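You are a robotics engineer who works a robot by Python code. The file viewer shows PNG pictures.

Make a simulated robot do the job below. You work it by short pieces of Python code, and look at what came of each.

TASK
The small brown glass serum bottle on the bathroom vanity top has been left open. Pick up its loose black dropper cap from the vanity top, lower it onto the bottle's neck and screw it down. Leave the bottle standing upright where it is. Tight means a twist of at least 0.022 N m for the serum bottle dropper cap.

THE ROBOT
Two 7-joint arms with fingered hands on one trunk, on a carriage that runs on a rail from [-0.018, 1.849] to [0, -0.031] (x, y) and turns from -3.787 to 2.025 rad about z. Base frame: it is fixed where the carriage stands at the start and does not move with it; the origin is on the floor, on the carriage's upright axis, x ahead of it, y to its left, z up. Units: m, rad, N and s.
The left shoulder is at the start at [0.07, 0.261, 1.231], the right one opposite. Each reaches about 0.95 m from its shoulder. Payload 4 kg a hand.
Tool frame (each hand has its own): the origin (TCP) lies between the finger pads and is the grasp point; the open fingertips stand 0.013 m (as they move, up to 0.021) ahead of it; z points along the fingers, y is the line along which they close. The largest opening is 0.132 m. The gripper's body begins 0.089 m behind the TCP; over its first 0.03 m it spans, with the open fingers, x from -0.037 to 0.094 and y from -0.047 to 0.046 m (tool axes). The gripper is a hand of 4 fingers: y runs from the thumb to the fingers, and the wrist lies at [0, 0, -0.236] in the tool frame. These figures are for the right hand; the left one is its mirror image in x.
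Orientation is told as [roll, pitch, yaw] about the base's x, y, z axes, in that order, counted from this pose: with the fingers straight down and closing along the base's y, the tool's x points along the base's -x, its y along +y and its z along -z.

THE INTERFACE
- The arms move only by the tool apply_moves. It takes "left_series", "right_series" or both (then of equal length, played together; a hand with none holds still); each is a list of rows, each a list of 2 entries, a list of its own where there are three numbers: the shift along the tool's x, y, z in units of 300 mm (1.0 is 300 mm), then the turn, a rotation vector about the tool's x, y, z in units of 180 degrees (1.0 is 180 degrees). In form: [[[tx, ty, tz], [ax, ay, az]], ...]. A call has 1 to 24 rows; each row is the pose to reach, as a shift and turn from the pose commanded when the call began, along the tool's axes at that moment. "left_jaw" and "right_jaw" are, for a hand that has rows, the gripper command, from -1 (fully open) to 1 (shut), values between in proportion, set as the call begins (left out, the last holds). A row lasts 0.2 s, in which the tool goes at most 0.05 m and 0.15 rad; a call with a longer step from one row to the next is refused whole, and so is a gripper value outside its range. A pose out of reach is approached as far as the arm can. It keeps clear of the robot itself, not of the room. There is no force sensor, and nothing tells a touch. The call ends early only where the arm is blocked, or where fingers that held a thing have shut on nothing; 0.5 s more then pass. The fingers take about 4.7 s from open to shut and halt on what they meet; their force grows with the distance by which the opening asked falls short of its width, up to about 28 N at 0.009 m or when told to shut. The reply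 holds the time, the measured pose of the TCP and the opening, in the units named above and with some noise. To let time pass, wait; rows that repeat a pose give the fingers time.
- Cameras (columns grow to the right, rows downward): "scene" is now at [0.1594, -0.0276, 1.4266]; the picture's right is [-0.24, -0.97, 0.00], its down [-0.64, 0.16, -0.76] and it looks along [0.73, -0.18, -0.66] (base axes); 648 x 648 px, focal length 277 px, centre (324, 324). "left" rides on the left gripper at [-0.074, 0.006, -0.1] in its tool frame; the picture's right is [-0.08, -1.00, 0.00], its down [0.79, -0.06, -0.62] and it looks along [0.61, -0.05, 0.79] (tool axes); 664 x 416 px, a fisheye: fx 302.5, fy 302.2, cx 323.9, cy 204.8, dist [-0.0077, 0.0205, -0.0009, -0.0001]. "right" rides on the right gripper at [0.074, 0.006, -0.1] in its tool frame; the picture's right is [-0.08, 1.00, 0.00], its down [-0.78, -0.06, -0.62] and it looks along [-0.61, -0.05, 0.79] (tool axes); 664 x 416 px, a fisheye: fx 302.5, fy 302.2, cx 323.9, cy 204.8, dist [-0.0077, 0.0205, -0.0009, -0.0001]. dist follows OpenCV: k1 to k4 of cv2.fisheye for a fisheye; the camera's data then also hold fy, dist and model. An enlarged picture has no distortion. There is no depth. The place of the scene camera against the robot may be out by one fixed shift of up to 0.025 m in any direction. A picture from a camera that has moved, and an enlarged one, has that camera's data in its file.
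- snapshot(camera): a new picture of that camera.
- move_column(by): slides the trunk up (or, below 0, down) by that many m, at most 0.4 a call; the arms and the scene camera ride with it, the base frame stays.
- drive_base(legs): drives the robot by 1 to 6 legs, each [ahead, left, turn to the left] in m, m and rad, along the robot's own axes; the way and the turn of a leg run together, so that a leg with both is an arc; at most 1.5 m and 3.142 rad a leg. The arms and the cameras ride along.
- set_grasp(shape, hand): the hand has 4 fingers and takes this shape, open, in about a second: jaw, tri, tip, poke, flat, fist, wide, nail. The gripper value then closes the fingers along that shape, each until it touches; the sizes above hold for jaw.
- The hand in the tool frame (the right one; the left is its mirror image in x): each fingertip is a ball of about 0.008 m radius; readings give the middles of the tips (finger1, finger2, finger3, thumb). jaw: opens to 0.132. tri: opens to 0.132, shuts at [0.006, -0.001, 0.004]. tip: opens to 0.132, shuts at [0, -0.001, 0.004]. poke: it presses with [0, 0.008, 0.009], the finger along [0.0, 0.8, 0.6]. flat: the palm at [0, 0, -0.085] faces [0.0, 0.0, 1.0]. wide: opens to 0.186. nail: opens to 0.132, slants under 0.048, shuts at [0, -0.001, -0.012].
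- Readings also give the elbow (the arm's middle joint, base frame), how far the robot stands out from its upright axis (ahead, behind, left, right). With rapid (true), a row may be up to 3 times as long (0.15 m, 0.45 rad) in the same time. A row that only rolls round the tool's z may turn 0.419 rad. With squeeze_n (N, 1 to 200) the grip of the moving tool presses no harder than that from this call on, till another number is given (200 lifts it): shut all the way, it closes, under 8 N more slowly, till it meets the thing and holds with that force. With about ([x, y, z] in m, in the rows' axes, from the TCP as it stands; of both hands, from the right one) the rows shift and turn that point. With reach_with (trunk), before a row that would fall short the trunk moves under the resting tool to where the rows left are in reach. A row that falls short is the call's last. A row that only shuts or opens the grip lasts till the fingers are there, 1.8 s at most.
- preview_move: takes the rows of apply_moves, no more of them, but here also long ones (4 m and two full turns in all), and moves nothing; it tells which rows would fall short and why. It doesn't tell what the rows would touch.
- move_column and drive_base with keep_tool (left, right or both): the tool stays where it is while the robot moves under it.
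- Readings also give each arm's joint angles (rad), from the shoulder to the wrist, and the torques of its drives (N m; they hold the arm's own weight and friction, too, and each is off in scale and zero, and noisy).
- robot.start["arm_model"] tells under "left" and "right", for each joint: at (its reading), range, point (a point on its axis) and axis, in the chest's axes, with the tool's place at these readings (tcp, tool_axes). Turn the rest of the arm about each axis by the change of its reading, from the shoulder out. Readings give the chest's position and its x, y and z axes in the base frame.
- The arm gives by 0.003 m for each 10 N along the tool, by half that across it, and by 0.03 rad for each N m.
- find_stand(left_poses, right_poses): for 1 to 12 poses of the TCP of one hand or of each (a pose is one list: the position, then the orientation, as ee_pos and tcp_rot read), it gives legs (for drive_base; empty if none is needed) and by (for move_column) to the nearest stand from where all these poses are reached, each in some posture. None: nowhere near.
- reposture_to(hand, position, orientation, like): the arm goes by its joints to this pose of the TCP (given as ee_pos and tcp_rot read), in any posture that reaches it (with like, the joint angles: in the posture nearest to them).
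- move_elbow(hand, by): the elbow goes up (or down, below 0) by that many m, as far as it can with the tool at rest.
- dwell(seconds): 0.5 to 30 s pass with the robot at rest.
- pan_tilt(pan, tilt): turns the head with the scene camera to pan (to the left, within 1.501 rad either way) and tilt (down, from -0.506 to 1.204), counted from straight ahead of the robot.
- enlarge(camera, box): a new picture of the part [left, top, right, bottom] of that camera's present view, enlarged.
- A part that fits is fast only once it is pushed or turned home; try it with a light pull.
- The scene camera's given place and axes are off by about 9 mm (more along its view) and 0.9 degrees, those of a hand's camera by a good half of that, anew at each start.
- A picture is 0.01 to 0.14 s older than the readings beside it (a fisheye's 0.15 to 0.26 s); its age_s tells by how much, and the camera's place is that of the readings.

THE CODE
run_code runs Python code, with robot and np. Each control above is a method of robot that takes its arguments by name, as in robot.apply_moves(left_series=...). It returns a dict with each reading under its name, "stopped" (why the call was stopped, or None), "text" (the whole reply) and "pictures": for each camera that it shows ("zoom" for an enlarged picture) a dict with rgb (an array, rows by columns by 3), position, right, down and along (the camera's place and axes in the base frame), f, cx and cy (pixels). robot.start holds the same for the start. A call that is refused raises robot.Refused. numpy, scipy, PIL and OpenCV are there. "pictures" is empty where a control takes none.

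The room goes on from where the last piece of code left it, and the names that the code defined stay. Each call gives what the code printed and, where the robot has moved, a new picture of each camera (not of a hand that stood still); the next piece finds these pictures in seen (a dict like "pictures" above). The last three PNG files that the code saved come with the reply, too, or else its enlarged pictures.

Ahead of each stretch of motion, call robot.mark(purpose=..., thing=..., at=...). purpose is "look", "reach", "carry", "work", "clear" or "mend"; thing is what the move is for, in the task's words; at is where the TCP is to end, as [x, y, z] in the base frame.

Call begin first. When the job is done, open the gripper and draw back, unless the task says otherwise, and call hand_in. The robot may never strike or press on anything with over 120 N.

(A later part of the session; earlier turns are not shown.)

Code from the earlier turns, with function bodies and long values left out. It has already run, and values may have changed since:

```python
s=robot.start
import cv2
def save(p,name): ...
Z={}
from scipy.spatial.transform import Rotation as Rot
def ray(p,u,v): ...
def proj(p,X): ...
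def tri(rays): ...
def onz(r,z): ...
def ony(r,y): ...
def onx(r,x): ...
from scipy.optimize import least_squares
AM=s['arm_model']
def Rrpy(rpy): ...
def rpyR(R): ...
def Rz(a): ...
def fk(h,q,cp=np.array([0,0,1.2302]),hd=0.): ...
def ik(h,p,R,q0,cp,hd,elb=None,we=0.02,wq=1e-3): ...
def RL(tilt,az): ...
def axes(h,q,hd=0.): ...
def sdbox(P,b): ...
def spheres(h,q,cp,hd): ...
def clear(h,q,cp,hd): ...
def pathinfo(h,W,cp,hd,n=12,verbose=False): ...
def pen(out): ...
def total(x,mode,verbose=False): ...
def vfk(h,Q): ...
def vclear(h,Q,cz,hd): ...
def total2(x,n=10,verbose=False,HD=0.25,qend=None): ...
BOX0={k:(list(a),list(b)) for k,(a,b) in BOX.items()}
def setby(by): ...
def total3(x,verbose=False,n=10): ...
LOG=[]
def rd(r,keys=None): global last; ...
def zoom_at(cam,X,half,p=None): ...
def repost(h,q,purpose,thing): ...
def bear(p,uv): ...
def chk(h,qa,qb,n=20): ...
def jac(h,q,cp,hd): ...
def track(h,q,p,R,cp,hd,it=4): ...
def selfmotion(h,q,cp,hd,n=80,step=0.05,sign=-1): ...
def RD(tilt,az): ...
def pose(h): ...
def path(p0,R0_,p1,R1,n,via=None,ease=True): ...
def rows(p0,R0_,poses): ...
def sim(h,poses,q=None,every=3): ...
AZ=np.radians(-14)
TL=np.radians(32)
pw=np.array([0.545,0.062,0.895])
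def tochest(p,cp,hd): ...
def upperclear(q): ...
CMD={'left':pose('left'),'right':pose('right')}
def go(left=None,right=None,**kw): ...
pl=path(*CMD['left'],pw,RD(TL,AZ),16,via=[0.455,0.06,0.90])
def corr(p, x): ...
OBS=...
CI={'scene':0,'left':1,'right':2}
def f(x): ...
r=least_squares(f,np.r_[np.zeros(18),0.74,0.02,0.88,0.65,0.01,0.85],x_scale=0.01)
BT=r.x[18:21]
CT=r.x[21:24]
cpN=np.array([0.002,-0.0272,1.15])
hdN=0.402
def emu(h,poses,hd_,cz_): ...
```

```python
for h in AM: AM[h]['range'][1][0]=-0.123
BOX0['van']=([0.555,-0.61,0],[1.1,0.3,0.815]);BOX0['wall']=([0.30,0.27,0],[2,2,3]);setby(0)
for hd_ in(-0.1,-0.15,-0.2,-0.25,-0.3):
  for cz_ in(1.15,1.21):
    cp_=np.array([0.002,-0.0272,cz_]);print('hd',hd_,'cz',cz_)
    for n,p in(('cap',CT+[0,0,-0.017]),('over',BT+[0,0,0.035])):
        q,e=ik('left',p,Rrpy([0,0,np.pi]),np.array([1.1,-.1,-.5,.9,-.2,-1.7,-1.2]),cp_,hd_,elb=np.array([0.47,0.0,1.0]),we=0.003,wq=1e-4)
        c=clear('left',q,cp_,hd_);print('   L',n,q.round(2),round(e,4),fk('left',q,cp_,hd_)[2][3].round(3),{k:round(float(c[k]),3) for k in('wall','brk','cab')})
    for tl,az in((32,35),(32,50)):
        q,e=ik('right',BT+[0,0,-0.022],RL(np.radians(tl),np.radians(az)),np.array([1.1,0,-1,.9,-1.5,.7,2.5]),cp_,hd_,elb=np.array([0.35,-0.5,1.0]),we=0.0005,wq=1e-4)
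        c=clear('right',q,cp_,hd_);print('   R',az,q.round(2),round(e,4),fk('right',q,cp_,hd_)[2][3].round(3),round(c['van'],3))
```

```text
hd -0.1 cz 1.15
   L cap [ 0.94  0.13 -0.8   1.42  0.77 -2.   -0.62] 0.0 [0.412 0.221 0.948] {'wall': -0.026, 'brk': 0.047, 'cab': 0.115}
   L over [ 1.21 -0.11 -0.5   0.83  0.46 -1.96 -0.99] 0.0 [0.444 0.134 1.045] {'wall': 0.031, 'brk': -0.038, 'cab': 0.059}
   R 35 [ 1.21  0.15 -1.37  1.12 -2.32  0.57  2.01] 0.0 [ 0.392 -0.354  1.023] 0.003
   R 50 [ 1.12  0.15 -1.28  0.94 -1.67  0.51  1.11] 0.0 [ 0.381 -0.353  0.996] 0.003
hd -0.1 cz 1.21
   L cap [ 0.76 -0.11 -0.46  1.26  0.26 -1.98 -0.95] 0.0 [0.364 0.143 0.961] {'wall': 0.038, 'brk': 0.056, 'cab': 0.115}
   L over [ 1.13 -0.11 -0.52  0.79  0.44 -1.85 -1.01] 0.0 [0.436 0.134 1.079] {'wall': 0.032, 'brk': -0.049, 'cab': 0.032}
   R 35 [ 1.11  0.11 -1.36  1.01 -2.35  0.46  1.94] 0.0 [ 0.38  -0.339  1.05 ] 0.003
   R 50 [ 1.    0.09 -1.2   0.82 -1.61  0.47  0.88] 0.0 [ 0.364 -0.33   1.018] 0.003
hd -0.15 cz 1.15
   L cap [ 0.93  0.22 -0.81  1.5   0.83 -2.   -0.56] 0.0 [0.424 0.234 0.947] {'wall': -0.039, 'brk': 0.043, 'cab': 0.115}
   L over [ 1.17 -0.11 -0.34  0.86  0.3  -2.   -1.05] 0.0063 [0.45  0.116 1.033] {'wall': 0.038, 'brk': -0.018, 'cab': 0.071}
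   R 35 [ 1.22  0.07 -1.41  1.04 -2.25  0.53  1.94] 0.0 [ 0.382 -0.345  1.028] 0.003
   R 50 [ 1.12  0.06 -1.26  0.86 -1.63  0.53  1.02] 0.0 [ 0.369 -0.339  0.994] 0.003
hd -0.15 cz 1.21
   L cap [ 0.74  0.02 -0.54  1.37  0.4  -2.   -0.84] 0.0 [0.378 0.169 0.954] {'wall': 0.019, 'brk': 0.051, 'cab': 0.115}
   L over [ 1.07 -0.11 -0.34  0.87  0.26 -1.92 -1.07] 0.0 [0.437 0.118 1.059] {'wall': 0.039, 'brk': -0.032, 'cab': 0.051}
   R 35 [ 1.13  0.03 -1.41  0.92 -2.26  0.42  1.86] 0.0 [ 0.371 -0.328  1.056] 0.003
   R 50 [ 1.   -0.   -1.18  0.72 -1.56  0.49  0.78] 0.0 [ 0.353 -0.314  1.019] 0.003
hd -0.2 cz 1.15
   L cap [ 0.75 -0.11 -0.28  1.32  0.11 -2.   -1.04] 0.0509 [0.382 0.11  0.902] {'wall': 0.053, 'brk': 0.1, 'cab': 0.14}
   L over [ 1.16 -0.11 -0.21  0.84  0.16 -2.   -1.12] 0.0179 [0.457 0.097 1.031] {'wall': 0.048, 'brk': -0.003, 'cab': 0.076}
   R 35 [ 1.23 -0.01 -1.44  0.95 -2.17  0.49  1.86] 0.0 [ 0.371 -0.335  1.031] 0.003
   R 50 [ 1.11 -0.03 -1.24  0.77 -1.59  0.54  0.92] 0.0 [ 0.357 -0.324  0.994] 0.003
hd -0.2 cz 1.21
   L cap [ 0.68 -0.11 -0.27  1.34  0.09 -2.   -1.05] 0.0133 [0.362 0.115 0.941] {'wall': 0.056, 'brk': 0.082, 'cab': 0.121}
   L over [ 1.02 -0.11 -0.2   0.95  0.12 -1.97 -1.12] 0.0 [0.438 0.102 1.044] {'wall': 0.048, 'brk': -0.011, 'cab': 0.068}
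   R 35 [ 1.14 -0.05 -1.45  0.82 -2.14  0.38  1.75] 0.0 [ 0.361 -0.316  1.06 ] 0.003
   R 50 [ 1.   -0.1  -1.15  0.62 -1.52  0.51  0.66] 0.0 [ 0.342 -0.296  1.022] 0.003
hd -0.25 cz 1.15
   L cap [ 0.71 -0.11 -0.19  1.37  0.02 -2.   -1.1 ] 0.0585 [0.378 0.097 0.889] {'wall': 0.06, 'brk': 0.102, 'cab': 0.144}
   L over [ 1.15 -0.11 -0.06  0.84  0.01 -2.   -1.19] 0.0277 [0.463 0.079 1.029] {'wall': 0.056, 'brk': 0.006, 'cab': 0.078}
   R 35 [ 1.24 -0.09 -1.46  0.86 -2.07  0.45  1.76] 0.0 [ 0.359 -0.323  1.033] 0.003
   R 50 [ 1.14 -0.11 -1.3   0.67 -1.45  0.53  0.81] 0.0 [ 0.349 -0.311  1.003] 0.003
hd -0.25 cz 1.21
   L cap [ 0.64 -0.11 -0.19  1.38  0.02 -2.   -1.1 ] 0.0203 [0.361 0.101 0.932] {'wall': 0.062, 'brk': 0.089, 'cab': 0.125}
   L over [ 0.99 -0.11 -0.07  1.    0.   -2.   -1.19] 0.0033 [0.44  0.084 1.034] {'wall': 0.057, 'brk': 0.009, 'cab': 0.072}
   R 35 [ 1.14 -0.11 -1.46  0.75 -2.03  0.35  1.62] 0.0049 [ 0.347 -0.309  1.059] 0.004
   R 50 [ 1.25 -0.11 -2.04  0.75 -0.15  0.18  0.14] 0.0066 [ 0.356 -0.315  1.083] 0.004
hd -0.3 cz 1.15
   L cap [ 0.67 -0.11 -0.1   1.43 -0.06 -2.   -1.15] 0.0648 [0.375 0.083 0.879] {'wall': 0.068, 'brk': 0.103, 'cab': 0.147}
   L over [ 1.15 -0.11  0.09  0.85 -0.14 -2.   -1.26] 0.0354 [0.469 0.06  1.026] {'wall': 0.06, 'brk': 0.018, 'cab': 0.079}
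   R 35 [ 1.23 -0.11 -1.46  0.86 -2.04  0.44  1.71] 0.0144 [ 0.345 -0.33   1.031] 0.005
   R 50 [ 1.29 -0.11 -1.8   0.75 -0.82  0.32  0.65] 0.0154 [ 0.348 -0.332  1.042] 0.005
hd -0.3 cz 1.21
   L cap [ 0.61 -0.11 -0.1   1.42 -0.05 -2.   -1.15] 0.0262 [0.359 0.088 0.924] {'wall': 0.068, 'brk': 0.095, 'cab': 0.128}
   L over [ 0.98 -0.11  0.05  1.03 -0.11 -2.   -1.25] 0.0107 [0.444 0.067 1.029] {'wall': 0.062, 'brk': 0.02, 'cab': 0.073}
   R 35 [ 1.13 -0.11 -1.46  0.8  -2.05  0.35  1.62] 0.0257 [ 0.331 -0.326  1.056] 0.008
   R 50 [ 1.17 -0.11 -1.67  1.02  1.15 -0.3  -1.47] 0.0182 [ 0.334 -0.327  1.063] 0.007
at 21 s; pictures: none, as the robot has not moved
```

```python
Z['k']=robot.enlarge(camera='scene',box=[20,0,300,280])['pictures']['zoom']
def track(h,q,p,R,cp,hd,it=4):
    rg=np.array(AM[h]['range']);lo=rg[:,0]+0.01;hi=rg[:,1]-0.01
    for _ in range(it):
        t,Rt,_p=fk(h,q,cp,hd);J,_e=jac(h,q,cp,hd);e=np.r_[p-t,Rot.from_matrix(R@Rt.T).as_rotvec()]
        free=np.ones(7,bool);d=np.zeros(7)
        for k in range(3):
            d[free]=np.linalg.pinv(J[:,free])@(e-J[:,~free]@d[~free])
            bad=free&((q+d<lo)|(q+d>hi))
            if not bad.any(): break
            d[bad]=np.clip(q+d,lo,hi)[bad]-q[bad];free&=~bad
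        q=q+d
    return q
def show(h,q,cp,hd,tag=''):
    c=clear(h,q,cp,hd);t,_,p=fk(h,q,cp,hd);print(tag,h[0],t.round(3),q.round(2),p[3].round(3),{k:round(float(c[k]),3) for k in('wall','van','chest','brk','cab')})
def armdist(ql,qr,cp,hd):
    a,ra=spheres('left',ql,cp,hd);b,rb=spheres('right',qr,cp,hd)
    D=np.linalg.norm(a[:,None]-b[None],axis=-1)-ra[:,None]-rb[None];return D[:16,:16].min().round(3),np.unravel_index(D[:16,:16].argmin(),(16,16)),D.min().round(3)
HD=-0.19;CZ=1.24
q=np.array(last['left_joint angles']);cp=cpN.copy()
for h_ in np.linspace(0.402,HD,13):
    q=track('left',q,*CMD['left'],cp,h_)
    show('left',q,cp,h_,round(h_,2))
for z_ in np.linspace(1.15,CZ,4):
    cp[2]=z_;q=track('left',q,*CMD['left'],cp,HD);show('left',q,cp,HD,round(z_,2))
```

```text
0.4 l [0.545 0.062 0.895] [ 0.34 -0.11 -0.97  2.01 -0.14 -1.34 -1.18] [0.118 0.234 0.809] {'wall': 0.089, 'van': 0.058, 'chest': 0.021, 'brk': 0.064, 'cab': 0.158}
0.35 l [0.545 0.062 0.895] [ 0.33 -0.08 -0.95  2.05 -0.16 -1.36 -1.17] [0.123 0.237 0.806] {'wall': 0.086, 'van': 0.058, 'chest': 0.024, 'brk': 0.064, 'cab': 0.158}
0.3 l [0.545 0.062 0.895] [ 0.31 -0.05 -0.92  2.09 -0.18 -1.38 -1.16] [0.128 0.24  0.802] {'wall': 0.082, 'van': 0.058, 'chest': 0.029, 'brk': 0.064, 'cab': 0.158}
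0.25 l [0.545 0.062 0.895] [ 0.29 -0.02 -0.89  2.12 -0.2  -1.39 -1.15] [0.134 0.243 0.799] {'wall': 0.078, 'van': 0.058, 'chest': 0.034, 'brk': 0.064, 'cab': 0.158}
0.2 l [0.545 0.062 0.895] [ 0.27  0.01 -0.86  2.16 -0.21 -1.41 -1.14] [0.139 0.246 0.796] {'wall': 0.075, 'van': 0.058, 'chest': 0.035, 'brk': 0.064, 'cab': 0.158}
0.16 l [0.545 0.062 0.895] [ 0.25  0.04 -0.83  2.2  -0.23 -1.42 -1.13] [0.144 0.249 0.794] {'wall': 0.071, 'van': 0.058, 'chest': 0.037, 'brk': 0.064, 'cab': 0.158}
0.11 l [0.545 0.062 0.895] [ 0.23  0.06 -0.8   2.24 -0.24 -1.44 -1.12] [0.148 0.252 0.791] {'wall': 0.068, 'van': 0.058, 'chest': 0.04, 'brk': 0.064, 'cab': 0.158}
0.06 l [0.545 0.062 0.895] [ 0.2   0.09 -0.77  2.27 -0.26 -1.45 -1.11] [0.153 0.255 0.789] {'wall': 0.064, 'van': 0.058, 'chest': 0.042, 'brk': 0.064, 'cab': 0.158}
0.01 l [0.545 0.062 0.895] [ 0.18  0.12 -0.74  2.31 -0.27 -1.46 -1.1 ] [0.158 0.258 0.787] {'wall': 0.059, 'van': 0.058, 'chest': 0.042, 'brk': 0.064, 'cab': 0.158}
-0.04 l [0.545 0.062 0.895] [ 0.15  0.15 -0.71  2.35 -0.29 -1.47 -1.09] [0.162 0.261 0.786] {'wall': 0.055, 'van': 0.058, 'chest': 0.043, 'brk': 0.064, 'cab': 0.158}
-0.09 l [0.545 0.062 0.895] [ 0.12  0.17 -0.67  2.38 -0.3  -1.48 -1.08] [0.166 0.265 0.785] {'wall': 0.051, 'van': 0.058, 'chest': 0.045, 'brk': 0.064, 'cab': 0.158}
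-0.14 l [0.545 0.062 0.895] [ 0.08  0.2  -0.64  2.42 -0.32 -1.49 -1.07] [0.17  0.268 0.784] {'wall': 0.047, 'van': 0.058, 'chest': 0.044, 'brk': 0.064, 'cab': 0.158}
-0.19 l [0.545 0.062 0.895] [ 0.04  0.22 -0.6   2.45 -0.33 -1.5  -1.06] [0.174 0.272 0.784] {'wall': 0.043, 'van': 0.058, 'chest': 0.044, 'brk': 0.064, 'cab': 0.158}
1.15 l [0.545 0.062 0.895] [ 0.04  0.22 -0.6   2.45 -0.33 -1.5  -1.06] [0.174 0.272 0.784] {'wall': 0.043, 'van': 0.058, 'chest': 0.044, 'brk': 0.064, 'cab': 0.158}
1.18 l [0.545 0.062 0.895] [-0.03  0.24 -0.59  2.4  -0.35 -1.38 -1.02] [0.15  0.284 0.814] {'wall': 0.054, 'van': 0.058, 'chest': 0.041, 'brk': 0.064, 'cab': 0.158}
1.21 l [0.545 0.062 0.895] [-0.08  0.26 -0.58  2.34 -0.38 -1.27 -0.99] [0.13  0.293 0.844] {'wall': 0.063, 'van': 0.058, 'chest': 0.038, 'brk': 0.064, 'cab': 0.158}
1.24 l [0.545 0.062 0.895] [-0.13  0.26 -0.57  2.27 -0.41 -1.16 -0.96] [0.113 0.299 0.876] {'wall': 0.072, 'van': 0.058, 'chest': 0.038, 'brk': 0.064, 'cab': 0.158}
at 21 s; pictures: 065_zoom.png
```

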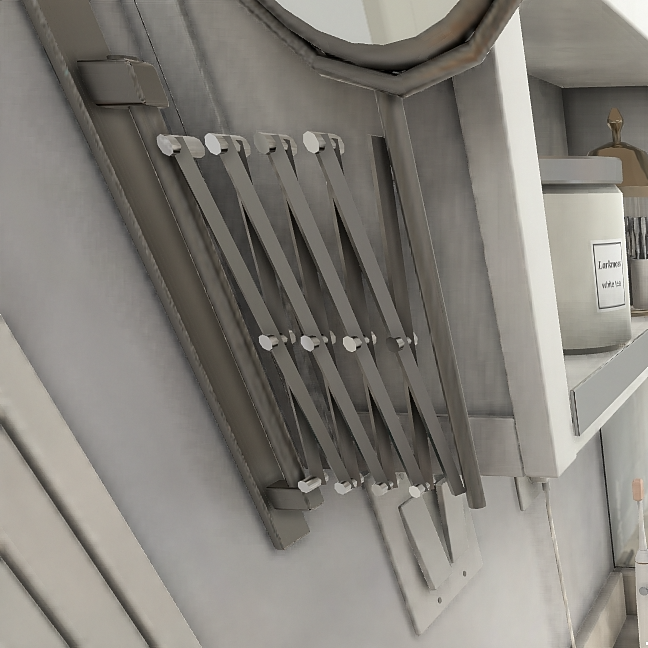

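```python
print('rod bottom',tri([ray(Z['k'],477,507),ray(Z['s2'],165,603)]))
print('pivot',tri([ray(Z['k'],414,491),ray(Z['s2'],98,607)]))
print('cab corner',tri([ray(Z['k'],557,477),ray(Z['s2'],238,555)]))
print('rail bottom',ony(ray(Z['k'],280,548),0.285),ony(ray(Z['k'],310,532),0.285))
print('switch',ony(ray(Z['k'],420,634),0.29),ony(ray(Z['k'],484,565),0.29))
```

```text
rod bottom (array([0.4604, 0.173 , 1.2272]), [np.float64(0.0007034224993893317), np.float64(0.0007034224993890612)])
pivot (array([0.4515, 0.199 , 1.2366]), [np.float64(0.00042589507509722453), np.float64(0.00042589507509729186)])
cab corner (array([0.5002, 0.1434, 1.2303]), [np.float64(2.7870683351944904e-05), np.float64(2.7870683351772587e-05)])
rail bottom [0.4496 0.285  1.2026] [0.4749 0.285  1.2011]
switch [0.5478 0.29   1.0917] [0.6677 0.29   1.0926]
at 21 s; pictures: none, as the robot has not moved
```

```python
BOX0['brk']=([0.42,0.16,1.19],[0.5,0.3,1.4]);BOX0['cab']=([0.49,0.14,1.21],[1.1,0.3,2.2]);setby(0)
def Rtop(phi): # left hand straight down, its camera at azimuth phi
    return Rrpy([0,0,phi])
def lpath(p0,p1,tl0,phi0,phi1,n,via=None):
    # from the slanted pose (tilt tl0, azimuth AZ) to straight down, rolling on the way
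    u=np.arange(1,n+1)/n;u=0.6*u+0.4*(3*u**2-2*u**3);out=[]
    for x in u:
        p=p0+(p1-p0)*x if via is None else (1-x)**2*p0+2*x*(1-x)*np.array(via)+x*x*p1
        out.append((p,RD(tl0+(np.pi/2-tl0)*x,AZ)@Rz(-(phi1-phi0)*x)))
    return out
for HD in(-0.19,-0.23):
  cp=np.array([0.002,-0.0272,CZ]);p1=pw+[0,0,0.09]
  q=np.array(last['left_joint angles'])
  for h_ in np.linspace(0.402,HD,13): q=track('left',q,p1,CMD['left'][1],cp,h_)
  show('left',q,cp,HD,'turned')
  Q=selfmotion('left',q,cp,HD,30,0.03);k=np.argmin([fk('left',x,cp,HD)[2][3][2] for x in Q]);show('left',Q[k],cp,HD,'lowest')
  for q0 in (q,Q[k]):
    qq=q0
    for i,(p,R) in enumerate(lpath(p1,CT+[0,0,0.04],TL,np.pi+AZ,np.radians(300),24)):
        qq=track('left',qq,p,R,cp,HD)
        if i%4==3: show('left',qq,cp,HD,i)
    print()
```

```text
turned l [0.545 0.062 0.985] [ 0.04  0.22 -0.6   2.45 -0.33 -1.5  -1.06] [0.174 0.272 0.874] {'wall': 0.043, 'van': 0.141, 'chest': 0.044, 'brk': 0.067, 'cab': 0.124}
lowest l [0.545 0.062 0.985] [-0.02  0.02 -0.49  2.45 -0.36 -1.46 -1.28] [0.14  0.206 0.867] {'wall': 0.095, 'van': 0.141, 'chest': 0.013, 'brk': 0.067, 'cab': 0.124}
3 l [0.56  0.056 0.972] [ 0.11  0.07 -0.5   2.39 -0.26 -1.64 -0.91] [0.188 0.213 0.872] {'wall': 0.05, 'van': 0.126, 'chest': 0.039, 'brk': 0.047, 'cab': 0.094}
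7 l [0.581 0.049 0.955] [ 0.21 -0.11 -0.37  2.25 -0.24 -1.79 -0.68] [0.214 0.144 0.885] {'wall': 0.078, 'van': 0.094, 'chest': 0.021, 'brk': 0.043, 'cab': 0.059}
11 l [0.604 0.04  0.935] [ 0.35 -0.11 -0.33  2.06 -0.14 -1.95 -0.18] [0.263 0.135 0.904] {'wall': 0.065, 'van': 0.072, 'chest': 0.032, 'brk': 0.054, 'cab': 0.049}
15 l [0.634 0.03  0.903] [ 0.48 -0.11 -0.3   1.8  -0.04 -2.    0.31] [0.305 0.128 0.927] {'wall': 0.061, 'van': 0.05, 'chest': 0.057, 'brk': 0.094, 'cab': 0.074}
19 l [0.666 0.018 0.875] [ 0.63 -0.11 -0.29  1.5   0.05 -2.    0.74] [0.347 0.12  0.958] {'wall': 0.056, 'van': 0.036, 'chest': 0.091, 'brk': 0.138, 'cab': 0.102}
23 l [0.684 0.011 0.864] [ 0.75 -0.11 -0.3   1.25  0.13 -2.    1.06] [0.38  0.114 0.991] {'wall': 0.052, 'van': 0.034, 'chest': 0.123, 'brk': 0.108, 'cab': 0.119}

3 l [0.56  0.056 0.972] [ 0.07 -0.11 -0.4   2.37 -0.32 -1.61 -1.11] [0.163 0.153 0.874] {'wall': 0.105, 'van': 0.126, 'chest': 0.009, 'brk': 0.047, 'cab': 0.094}
7 l [0.581 0.049 0.955] [ 0.21 -0.11 -0.37  2.25 -0.24 -1.79 -0.68] [0.213 0.144 0.885] {'wall': 0.078, 'van': 0.094, 'chest': 0.021, 'brk': 0.043, 'cab': 0.059}
11 l [0.604 0.04  0.935] [ 0.35 -0.11 -0.33  2.06 -0.14 -1.95 -0.18] [0.263 0.135 0.904] {'wall': 0.065, 'van': 0.072, 'chest': 0.032, 'brk': 0.054, 'cab': 0.049}
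15 l [0.634 0.03  0.903] [ 0.48 -0.11 -0.3   1.8  -0.04 -2.    0.31] [0.305 0.128 0.927] {'wall': 0.061, 'van': 0.05, 'chest': 0.057, 'brk': 0.094, 'cab': 0.074}
19 l [0.666 0.018 0.875] [ 0.63 -0.11 -0.29  1.5   0.05 -2.    0.74] [0.347 0.12  0.958] {'wall': 0.056, 'van': 0.036, 'chest': 0.091, 'brk': 0.138, 'cab': 0.102}
23 l [0.684 0.011 0.864] [ 0.75 -0.11 -0.3   1.25  0.13 -2.    1.06] [0.38  0.114 0.991] {'wall': 0.052, 'van': 0.034, 'chest': 0.123, 'brk': 0.108, 'cab': 0.119}

turned l [0.545 0.062 0.985] [ 0.01  0.24 -0.57  2.48 -0.34 -1.5  -1.04] [0.176 0.275 0.875] {'wall': 0.04, 'van': 0.141, 'chest': 0.047, 'brk': 0.067, 'cab': 0.124}
lowest l [0.545 0.062 0.985] [-0.05  0.02 -0.45  2.48 -0.37 -1.47 -1.29] [0.139 0.203 0.866] {'wall': 0.097, 'van': 0.141, 'chest': 0.011, 'brk': 0.067, 'cab': 0.124}
3 l [0.56  0.056 0.972] [ 0.08  0.09 -0.47  2.42 -0.26 -1.65 -0.9 ] [0.191 0.216 0.871] {'wall': 0.046, 'van': 0.126, 'chest': 0.041, 'brk': 0.047, 'cab': 0.094}
7 l [0.581 0.049 0.955] [ 0.19 -0.11 -0.33  2.28 -0.25 -1.8  -0.69] [0.215 0.14  0.883] {'wall': 0.08, 'van': 0.094, 'chest': 0.023, 'brk': 0.043, 'cab': 0.059}
11 l [0.604 0.04  0.935] [ 0.34 -0.11 -0.29  2.1  -0.16 -1.96 -0.21] [0.264 0.127 0.901] {'wall': 0.072, 'van': 0.072, 'chest': 0.031, 'brk': 0.054, 'cab': 0.049}
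15 l [0.636 0.029 0.899] [ 0.46 -0.11 -0.25  1.83 -0.07 -2.    0.28] [0.304 0.119 0.922] {'wall': 0.067, 'van': 0.046, 'chest': 0.053, 'brk': 0.097, 'cab': 0.077}
19 l [0.669 0.018 0.87 ] [ 0.6  -0.11 -0.22  1.52  0.   -2.    0.7 ] [0.347 0.11  0.953] {'wall': 0.061, 'van': 0.031, 'chest': 0.086, 'brk': 0.138, 'cab': 0.106}
23 l [0.689 0.011 0.859] [ 0.73 -0.11 -0.22  1.27  0.07 -2.    1.02] [0.381 0.102 0.985] {'wall': 0.057, 'van': 0.028, 'chest': 0.119, 'brk': 0.108, 'cab': 0.123}

3 l [0.56  0.056 0.972] [ 0.05 -0.11 -0.36  2.4  -0.33 -1.62 -1.12] [0.163 0.149 0.873] {'wall': 0.108, 'van': 0.126, 'chest': 0.01, 'brk': 0.047, 'cab': 0.094}
7 l [0.581 0.049 0.955] [ 0.19 -0.11 -0.32  2.28 -0.25 -1.8  -0.7 ] [0.214 0.138 0.883] {'wall': 0.083, 'van': 0.094, 'chest': 0.022, 'brk': 0.043, 'cab': 0.059}
11 l [0.604 0.04  0.935] [ 0.34 -0.11 -0.29  2.1  -0.16 -1.96 -0.21] [0.264 0.127 0.901] {'wall': 0.072, 'van': 0.072, 'chest': 0.031, 'brk': 0.054, 'cab': 0.049}
15 l [0.636 0.029 0.899] [ 0.46 -0.11 -0.25  1.83 -0.07 -2.    0.28] [0.304 0.119 0.922] {'wall': 0.067, 'van': 0.046, 'chest': 0.053, 'brk': 0.097, 'cab': 0.077}
19 l [0.669 0.018 0.87 ] [ 0.6  -0.11 -0.22  1.52  0.   -2.    0.7 ] [0.347 0.11  0.953] {'wall': 0.061, 'van': 0.031, 'chest': 0.086, 'brk': 0.138, 'cab': 0.106}
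23 l [0.689 0.011 0.859] [ 0.73 -0.11 -0.22  1.27  0.07 -2.    1.02] [0.381 0.102 0.985] {'wall': 0.057, 'van': 0.028, 'chest': 0.119, 'brk': 0.108, 'cab': 0.123}
at 21 s; pictures: none, as the robot has not moved
```

```python
YAW=[0.402]
def rpath(p1,y1,n,via=None,e=0.3):
    p0=CMD['right'][0];y0=YAW[0];u=np.arange(1,n+1)/n;u=(1-e)*u+e*(3*u**2-2*u**3);out=[]
    for x in u:
        p=p0+(p1-p0)*x if via is None else (1-x)**2*p0+2*x*(1-x)*np.array(via)+x*x*p1
        out.append((p,Rrpy([0,0,y0+(y1-y0)*x])))
    return out
CMD['right']=(np.mean([l['right_ee_pos'] for l in LOG[-3:]],0),Rrpy(np.mean([l['right_tcp_rot'] for l in LOG[-3:]],0)))
print(CMD['right'][0],rpyR(CMD['right'][1]),[l['right_joint torques'][6] for l in LOG])
def jaw(w): return float(1-2*w/0.132)
pr=rpath(np.array([0.635,0.0,0.95]),2.3,16)
qq=sim('right',pr,every=5);print(armdist(np.array(last['left_joint angles']),qq,cpN,hdN))
print(robot.preview_move(right_series=rows(*CMD['right'],pr))['text'])
robot.mark(purpose='reach',thing='dropper cap',at=[0.662,0.018,0.829])
r=go(right=pr,right_jaw=jaw(0.045));YAW[0]=2.3
Z['r7']=zoom_at('right',CT-[0,0,0.015],45);Z['r7']['pose']=pose('right')
```

```text
[ 0.5529 -0.0638  1.0539] [-0.001 -0.001  0.402] [-0.04, -0.04, -0.04, -0.08, 0.04, -0.01, 0.04, -0.02, -0.05]
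0 [ 0.557 -0.061  1.049] [ 1.56  0.83 -1.17  1.76 -1.51  1.96  2.42] [ 0.521 -0.366  1.158] {'wall': 0.243, 'van': 0.219, 'chest': 0.259, 'brk': 0.177, 'cab': 0.151, 'swing': 0.101}
5 [ 0.582 -0.041  1.017] [ 1.51  0.78 -1.19  1.67 -1.58  1.91  1.78] [ 0.526 -0.35   1.145] {'wall': 0.244, 'van': 0.187, 'chest': 0.303, 'brk': 0.166, 'cab': 0.131, 'swing': 0.089}
10 [ 0.611 -0.018  0.98 ] [ 1.47  0.73 -1.24  1.56 -1.65  1.84  1.03] [ 0.532 -0.33   1.132] {'wall': 0.238, 'van': 0.15, 'chest': 0.309, 'brk': 0.159, 'cab': 0.108, 'swing': 0.087}
15 [0.635 0.    0.95 ] [ 1.45  0.67 -1.28  1.45 -1.69  1.78  0.43] [ 0.535 -0.31   1.123] {'wall': 0.209, 'van': 0.12, 'chest': 0.303, 'brk': 0.158, 'cab': 0.092, 'swing': 0.095}
(np.float64(0.128), (np.int64(14), np.int64(14)), np.float64(0.02))
every row is in reach
right fingertips at the last pose, as now bent (base frame): [[0.594, -0.067, 0.945], [0.579, -0.05, 0.945], [0.564, -0.033, 0.945], [0.69, 0.049, 0.946]]
stopped: None t 24.5
  right_ee_pos [0.6349, -0.0037, 0.9499]
  right_tcp_rot [0.002, 0.0, 2.298]
  right_gripper_width 0.0445
  right_shape jaw
  right_fingertips [[0.0229, 0.0299, 0.0047], [-0.0002, 0.0298, 0.0051], [-0.0225, 0.0294, 0.0053], [0.0005, -0.0321, 0.0039]]
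  right_joint angles [1.541, 0.688, -1.419, 1.447, -1.611, 1.7, 0.429]
  right_joint torques [23.06, 1.03, 9.29, 0.89, 0.76, 0.08, 0.01]
  right_elbow [0.5323, -0.3145, 1.1474]
  chest position [0.0006, -0.0282, 1.1498]
right err [-0.0001 -0.0037 -0.0001] [-0.0013  0.0015 -0.002 ] {'wall': 0.21, 'chest': 0.304, 'head': 0.352, 'swing': 0.095, 'brk': 0.159, 'van': 0.12, 'col': 0.418, 'jamb2': 0.542, 'sh': 0.401, 'cab': 0.093}
at 25 s; pictures: scene, right, 069_zoom.png
```

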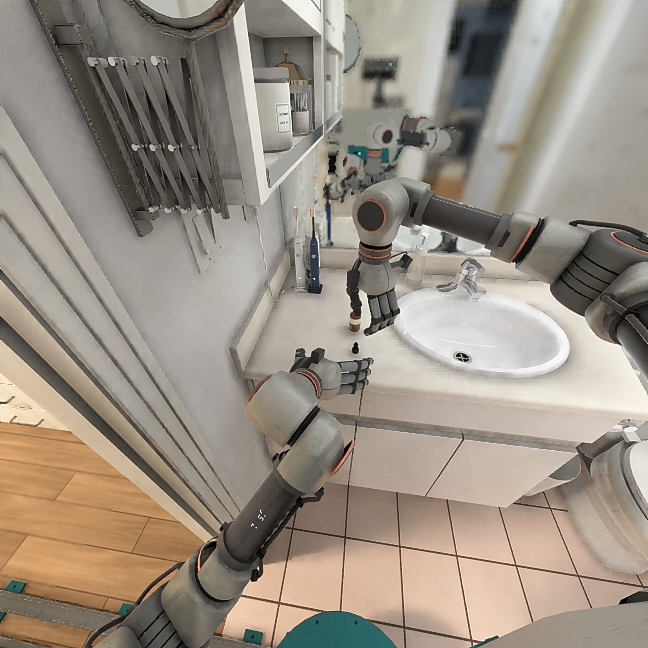

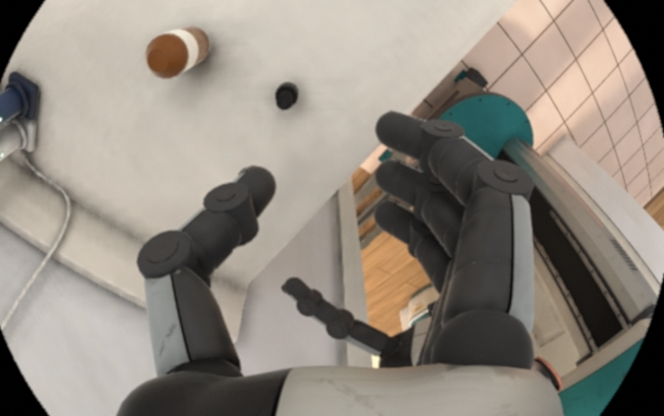

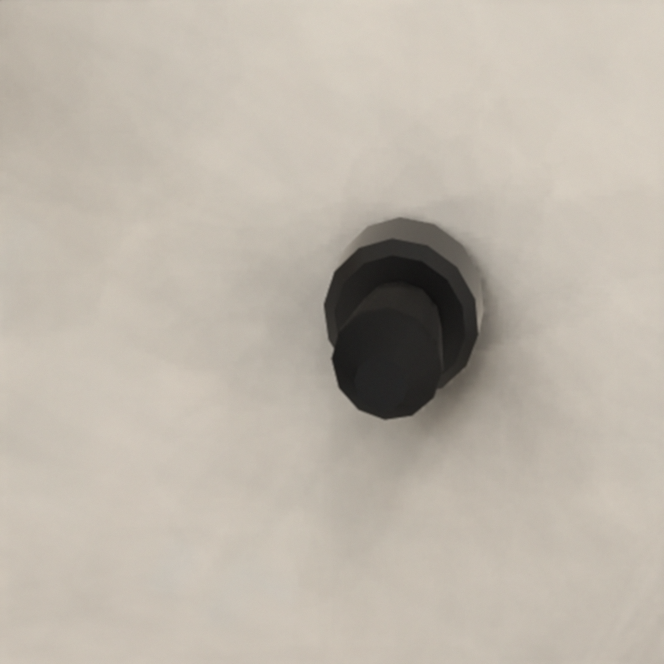

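```python
Z['r7b']=zoom_at('right',BT-[0,0,0.025],48);Z['r7b']['pose']=pose('right')
pr=rpath(np.array([0.661,0.020,0.878]),4.25,16)
qq=sim('right',pr,every=5)
qx=np.array(last['right_joint angles']);dd=[]
for p,R in pr: qx=track('right',qx,p,R,cpN,hdN);dd.append(armdist(np.array(last['left_joint angles']),qx,cpN,hdN)[2])
print(np.array(dd))
r=go(right=pr);YAW[0]=4.25
Z['r8']=zoom_at('right',CT-[0,0,0.015],55);Z['r8']['pose']=pose('right')
Z['l8']=zoom_at('left',CT+[0,0,0.01],65)
```

```text
0 [0.636 0.001 0.947] [ 1.54  0.68 -1.42  1.44 -1.61  1.69  0.33] [ 0.535 -0.313  1.144] {'wall': 0.203, 'van': 0.117, 'chest': 0.304, 'brk': 0.159, 'cab': 0.092, 'swing': 0.097}
5 [0.644 0.007 0.924] [ 1.51  0.66 -1.44  1.4  -1.63  1.65 -0.29] [ 0.536 -0.306  1.135] {'wall': 0.178, 'van': 0.094, 'chest': 0.301, 'brk': 0.162, 'cab': 0.092, 'swing': 0.112}
10 [0.654 0.014 0.899] [ 1.49  0.64 -1.47  1.35 -1.65  1.61 -1.01] [ 0.537 -0.297  1.126] {'wall': 0.181, 'van': 0.069, 'chest': 0.298, 'brk': 0.168, 'cab': 0.096, 'swing': 0.131}
15 [0.661 0.02  0.878] [ 1.47  0.61 -1.49  1.3  -1.66  1.57 -1.59] [ 0.537 -0.288  1.119] {'wall': 0.162, 'van': 0.048, 'chest': 0.295, 'brk': 0.176, 'cab': 0.103, 'swing': 0.148}
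[0.022 0.026 0.033 0.04  0.05  0.06  0.071 0.065 0.058 0.053 0.05  0.05  0.051 0.055 0.059 0.063]
stopped: None t 28.2
  right_ee_pos [0.6607, 0.0181, 0.8779]
  right_tcp_rot [-0.005, -0.002, -2.035]
  right_gripper_width 0.0446
  right_shape jaw
  right_fingertips [[0.0229, 0.0299, 0.0047], [-0.0002, 0.0298, 0.0051], [-0.0225, 0.0294, 0.0053], [0.0005, -0.0321, 0.0039]]
  right_joint angles [1.466, 0.618, -1.494, 1.306, -1.653, 1.564, -1.59]
  right_joint torques [24.96, 0.37, 8.75, 0.71, 0.65, 0.1, -0.13]
  right_elbow [0.5372, -0.2927, 1.1156]
  chest position [0.0006, -0.0284, 1.1497]
right err [-0.0003 -0.0019 -0.0001] [ 0.0004  0.0054 -0.0018] {'wall': 0.163, 'chest': 0.295, 'head': 0.347, 'swing': 0.149, 'brk': 0.176, 'van': 0.047, 'col': 0.409, 'jamb2': 0.543, 'sh': 0.433, 'cab': 0.105}
at 28 s; pictures: scene, right, 072_zoom.png, 075_zoom.png, 077_zoom.png
```

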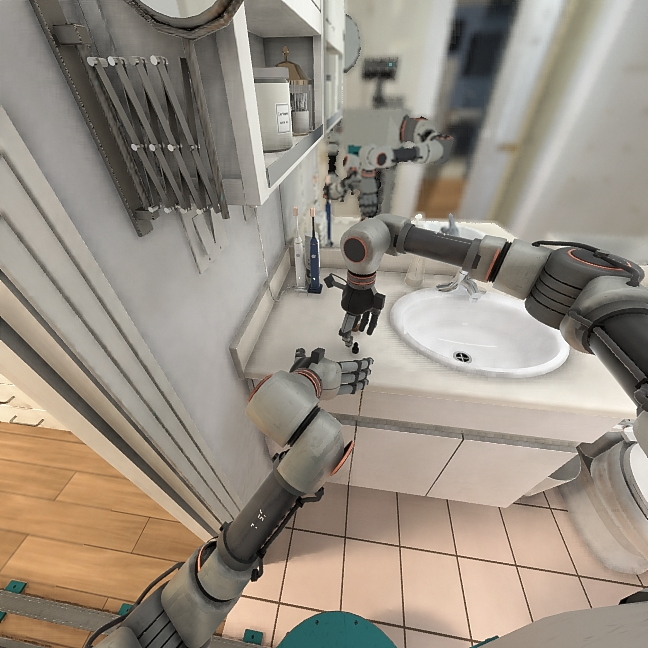

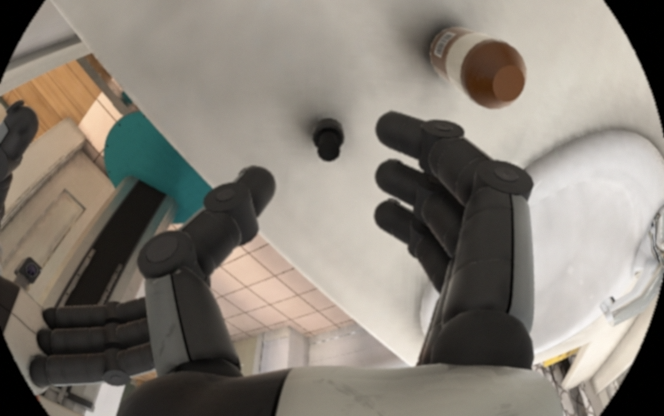

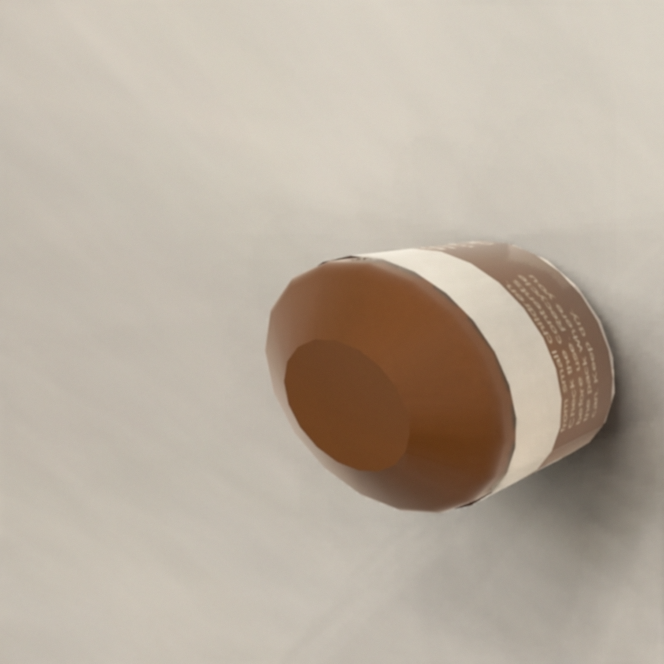

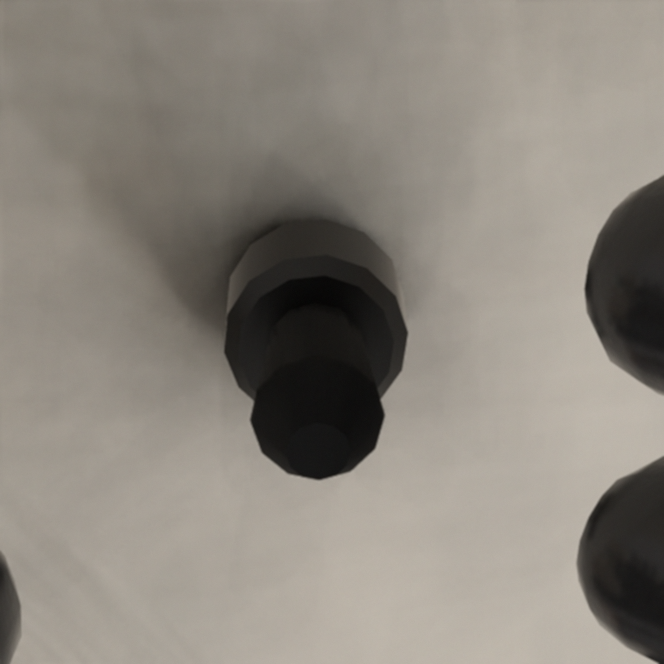

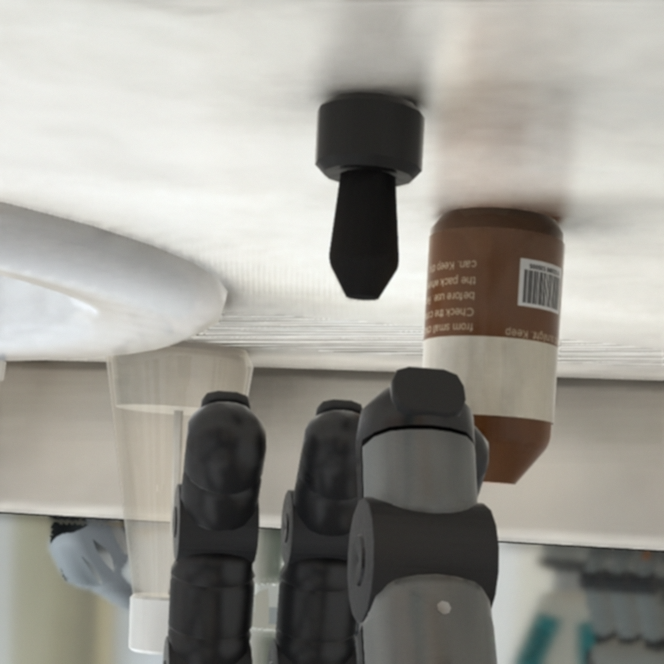

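```python
P8=dict(seen)
Z['r8b']=robot.enlarge(camera='right',box=[415,5,540,130])['pictures']['zoom']
Z['r8f']=robot.enlarge(camera='right',box=[225,70,435,280])['pictures']['zoom']
from scipy.ndimage import map_coordinates,gaussian_filter
def capprof(a): # R, z chamfer low, z collar side top, z collar top, r bulb, z bulb, r top, H
    return np.array([[0,0],[a[0]-0.0012,0],[a[0],a[1]],[a[0],a[2]],[a[0]-0.0015,a[3]],[0.0049,a[3]],[a[4],a[5]],[a[6],a[7]],[0,a[7]]])
def botprof(a): # R, z shoulder, r top, H
    return np.array([[0,0],[a[0]-0.002,0],[a[0],0.003],[a[0],a[1]-0.003],[a[0]-0.0005,a[1]],[a[2],a[3]],[0,a[3]]])
CA=np.array([0.0097,0.0013,0.0118,0.0133,0.0061,0.027,0.003,0.034]);BA_=np.array([0.017,0.049,0.0085,0.06])
def sdprof(rz,prof):
    a=prof[:-1];d=prof[1:]-a;P=rz[...,None,:]-a
    t=np.clip((P*d).sum(-1)/(d*d).sum(-1),0,1);dist=np.linalg.norm(P-t[...,None]*d,axis=-1).min(-1)
    zs=prof[1:-1,1]+np.arange(len(prof)-2)*1e-9
    ins=(rz[...,1]>0)&(rz[...,1]<prof[-1,1])&(rz[...,0]<np.interp(rz[...,1],zs,prof[1:-1,0]))
    return np.where(ins,-dist,dist)
def rays(p,uv):
    d=((uv[:,0]-p['cx'])/p['f'])[:,None]*p['right']+((uv[:,1]-p['cy'])/p['f'])[:,None]*p['down']+p['along']
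    return p['position'],d/np.linalg.norm(d,axis=1)[:,None]
def circ(base,r,z,A=np.eye(3),n=72):
    th=np.linspace(0,2*np.pi,n,endpoint=False);return base+np.c_[r*np.cos(th),r*np.sin(th),np.full(n,z)]@A.T
def silh(p,base,prof,A=np.eye(3)):
    m=np.zeros(p['rgb'].shape[:2],np.uint8)
    for i in range(1,len(prof)-2):
        uv=proj(p,np.vstack([circ(base,*prof[i],A),circ(base,*prof[i+1],A)]))
        cv2.fillConvexPoly(m,cv2.convexHull((uv*16).astype(np.int32)),255,shift=4)
    return m
def silres(p,uv,base,prof,A=np.eye(3)):
    # signed pixel distance of points to the projected outline
    out=np.full(len(uv),1e9);an=np.linspace(0,2*np.pi,180,endpoint=False);N=np.c_[np.cos(an),np.sin(an)]
    sup=[(proj(p,circ(base,*prof[i],A))@N.T).max(0) for i in range(1,len(prof)-1)];U=uv@N.T
    for a,b in zip(sup[:-1],sup[1:]): out=np.minimum(out,(U-np.maximum(a,b)).max(1))
    return out
def edges(p,m,w=8,step=8,thr=4):
    c=max(cv2.findContours(m,cv2.RETR_EXTERNAL,cv2.CHAIN_APPROX_NONE)[0],key=len)[:,0].astype(float)
    tg=np.roll(c,-6,0)-np.roll(c,6,0);nr=np.c_[-tg[:,1],tg[:,0]];nr/=np.linalg.norm(nr,axis=1)[:,None]
    im=gaussian_filter(p['rgb'].astype(float),(1,1,0))[...,2];ts=np.arange(-w,w+.1,.5);out=[]
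    for x,n in zip(c[::step],nr[::step]):
        pts=x+ts[:,None]*n;v=map_coordinates(im,[pts[:,1],pts[:,0]],order=1,mode='nearest');g=np.gradient(v,.5);k=g.argmax()
        if g[k]>thr and 0<k<len(ts)-1: out.append(pts[k]+0.5)
    return np.array(out)
# views: name, camera, stand (shared pose noise), object, pixel of top centre
V=[('b','scene','s0','b',(288,166)),('b2','scene','s2','b',(289,203)),('r3','right','r3','b',(284,575)),('l5','left','l5','b',(509,467)),('l6','left','l6','b',(502,527)),('r7b','right','r7','b',(347,405)),
('c','scene','s0','c',(294,245)),('c2','scene','s2','c',(299,265)),('r3','right','r3','c',(392,182)),('l5','left','l5','c',(217,455)),('l6','left','l6','c',(383,347)),('r7','right','r7','c',(383,380)),('r8','right','r8','c',(319,450))]
Z['r8b']['pose']=pose('right')
```

```text
at 28 s; pictures: 079_zoom.png, 080_zoom.png
```

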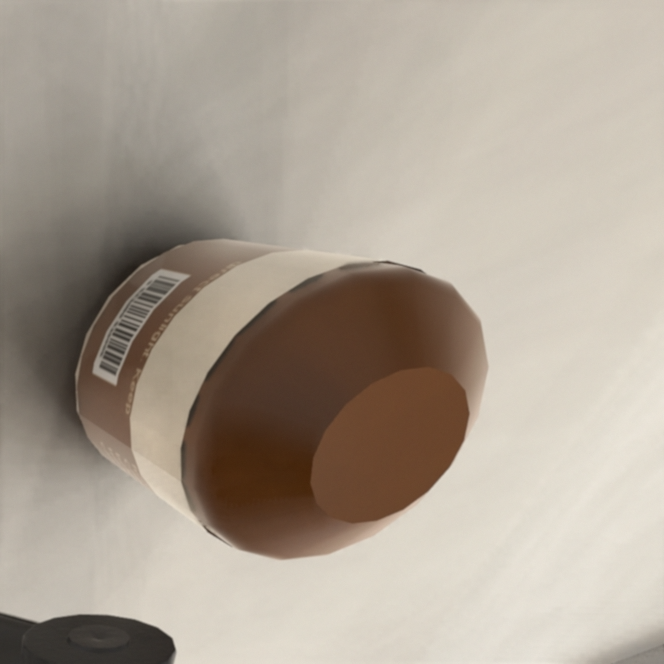

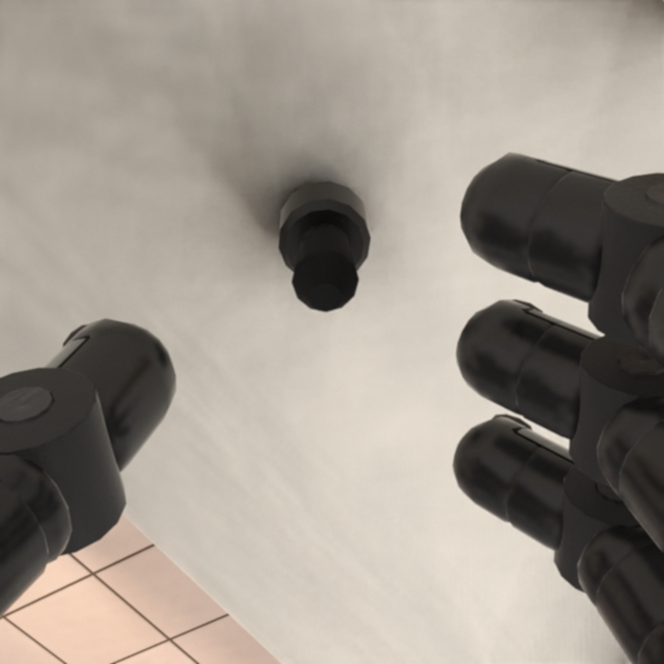

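```python
V.append(('r8b','right','r8','b',(390,445)))
# 1) per-view outline points
ED=[];tiles=[]
for k,cam,st,ob,uv in V:
    p=Z[k];prof=botprof(BA_) if ob=='b' else capprof(CA);H=prof[-1,1];X=BT if ob=='b' else CT
    o,d=ray(p,*uv);base=o+d*np.dot(X-o,d)-[0,0,H]
    for w in(14,6,4):
        e=edges(p,silh(p,base,prof),w,step=7,thr=5)
        b0=base.copy();base=least_squares(lambda b:np.r_[silres(p,e,b,prof),(b-b0)/0.005],base,loss='soft_l1',x_scale=0.001).x
    e=edges(p,silh(p,base,prof),6,step=7,thr=5);ED.append(e)
    im=p['rgb'].copy();cv2.drawContours(im,cv2.findContours(silh(p,base,prof),cv2.RETR_EXTERNAL,cv2.CHAIN_APPROX_NONE)[0],-1,(0,255,0),1)
    for x in e: cv2.circle(im,tuple(x.astype(int)),2,(255,0,0),-1)
    c=proj(p,base+[0,0,H/2])[0].astype(int);im=np.pad(im,((230,230),(230,230),(0,0)));tiles.append(cv2.resize(im[c[1]:c[1]+460,c[0]:c[0]+460],(300,300),interpolation=cv2.INTER_AREA))
tiles.append(tiles[0]*0)
save(np.vstack([np.hstack(tiles[i:i+5]) for i in(0,5,10)]),'a.png')
def arc(p,c,r,a0,a1,w=10):
    im=gaussian_filter(p['rgb'].astype(float),(1,1,0)).mean(2);ts=np.arange(-w,w+.1,.5);out=[]
    for a in np.radians(np.linspace(a0,a1,20)):
        pts=np.array(c)+(r+ts)[:,None]*[np.cos(a),np.sin(a)];g=np.gradient(map_coordinates(im,[pts[:,1],pts[:,0]],order=1));out.append(pts[g.argmax()]+.5)
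    return np.array(out)
def ballfit(p,e):
    o,D=rays(p,e);n=np.linalg.lstsq(D,np.ones(len(D)),rcond=None)[0];c=1/np.linalg.norm(n);return n*c,np.sqrt(1-c*c)
p=Z['r8f'];t8,R8=pose('right');FT=np.array(last['right_fingertips']);FD=[]
for i,(c,r_,a0,a1) in enumerate([((517,210),56,115,260),((508,351),51,115,255),((500,464),46,120,250),((118,376),56,-105,30)]):
    d,sn=ballfit(p,arc(p,c,r_,a0,a1));X=t8+R8@FT[i];v=X-p['position'];L=np.linalg.norm(v)
    FD.append(proj(p,p['position']+d)[0]);print(i,FD[-1],proj(p,X)[0],'radius',sn*L,'off (tool)',R8.T@(p['position']+d*L-X))
print(R8.T@(p['position']-t8))
```

```text
0 [517.5896 212.8701] [541.8436 225.169 ] radius 0.007325256324593691 off (tool) [ 0.0014 -0.003   0.0013]
1 [508.0458 352.4867] [526.6084 370.5576] radius 0.007446037598567866 off (tool) [ 0.0021 -0.0025  0.002 ]
2 [498.8285 464.6531] [513.241  483.1984] radius 0.007353530768776478 off (tool) [ 0.0021 -0.0021  0.0024]
3 [113.6089 381.6119] [110.6615 397.503 ] radius 0.009095658332277008 off (tool) [0.0018 0.0006 0.0014]
[ 0.072   0.0035 -0.0998]
at 28 s; pictures: a.png
```

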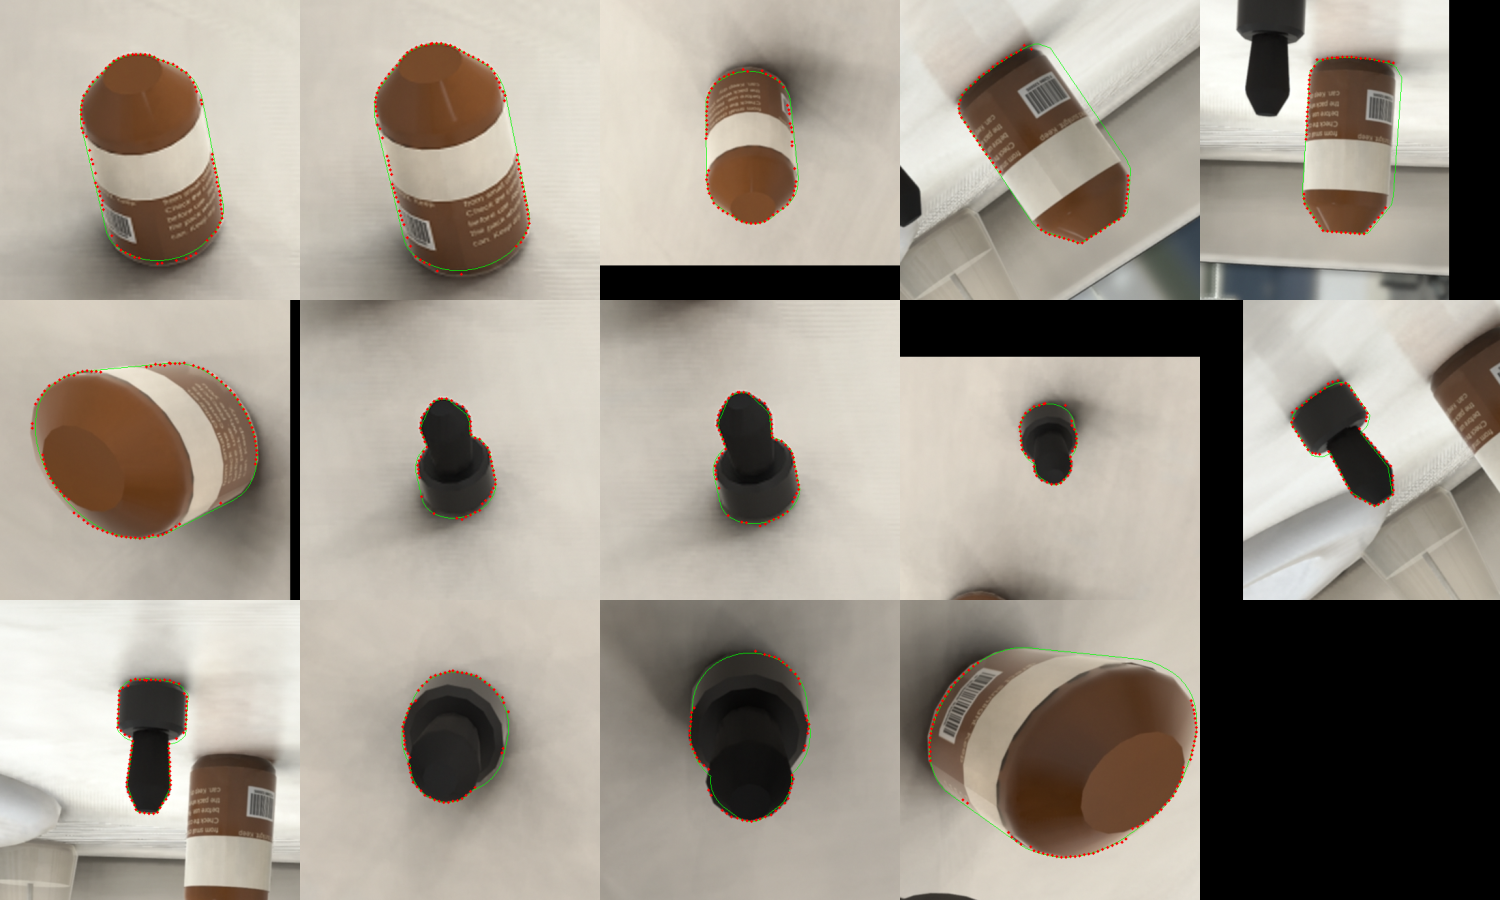

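```python
def camA(p):
    A=np.stack([p['right'],p['down'],p['along']],1);U,_,Vt=np.linalg.svd(A);return U@Vt
sets=[('start',s['pictures']['right'],s),('r3',Z['r3'],LOG[2]),('r7',Z['r7'],LOG[-2]),('r7m',LOG[-2]['pictures'].get('right'),LOG[-2]),('r8',Z['r8'],LOG[-1]),('r8m',LOG[-1]['pictures'].get('right'),LOG[-1]),('r8f',Z['r8f'],LOG[-1])]
for n,p,l in sets:
    if p is None: continue
    t=np.array(l['right_ee_pos']);R=Rrpy(l['right_tcp_rot']);C=np.array(l['chest axes']).T
    tf,Rf,_=fk('right',l['right_joint angles'],np.zeros(3),0);tf=C@tf+l['chest position'];Rf=C@Rf
    print(n,p['position'],'read',R.T@(p['position']-t),Rot.from_matrix(R.T@camA(p)).as_rotvec(),'fk',Rf.T@(p['position']-tf),Rot.from_matrix(Rf.T@camA(p)).as_rotvec())
print(Z['l6']['position'],Z['l8']['position'],Z['l6']['along'],Z['l8']['along'])
print(np.array([l['right_ee_pos']+l['right_tcp_rot'] for l in LOG[2:9]]))
```

```text
start [ 0.4194 -0.2441  1.2344] read [ 0.0737  0.0061 -0.0993] [-0.5045 -0.5466  1.579 ] fk [ 0.0732  0.0064 -0.1009] [-0.5038 -0.5446  1.5812]
r3 [ 0.4824 -0.0888  1.1545] read [ 0.0737  0.0055 -0.099 ] [-0.5033 -0.5426  1.5826] fk [ 0.0747  0.005  -0.1015] [-0.5059 -0.5444  1.5802]
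r7 [ 0.6795 -0.0604  1.0504] read [ 0.072   0.0046 -0.1005] [-0.5018 -0.5455  1.5807] fk [ 0.0728  0.0049 -0.1002] [-0.5037 -0.5447  1.5817]
r8 [0.6966 0.0809 0.9775] read [ 0.072   0.0035 -0.0998] [-0.5022 -0.5434  1.5811] fk [ 0.0734  0.0045 -0.1003] [-0.5034 -0.5451  1.5804]
r8f [0.6966 0.0809 0.9775] read [ 0.072   0.0035 -0.0998] [-0.5022 -0.5434  1.5811] fk [ 0.0734  0.0045 -0.1003] [-0.5034 -0.5451  1.5804]
[0.4228 0.0861 0.8863] [0.4228 0.0856 0.8858] [ 0.977  -0.1866  0.1036] [ 0.9771 -0.1863  0.1028]
[[ 0.5525 -0.0651  1.0556 -0.001  -0.001   0.402 ]
 [ 0.5523 -0.0651  1.056  -0.001  -0.001   0.402 ]
 [ 0.5521 -0.0652  1.0558 -0.001  -0.001   0.402 ]
 [ 0.5507 -0.0643  1.0551 -0.001  -0.003   0.402 ]
 [ 0.5529 -0.0637  1.0538 -0.001  -0.001   0.402 ]
 [ 0.5529 -0.0639  1.054  -0.001  -0.001   0.402 ]
 [ 0.5528 -0.0639  1.054  -0.001  -0.001   0.402 ]]
at 28 s; pictures: none, as the robot has not moved
```

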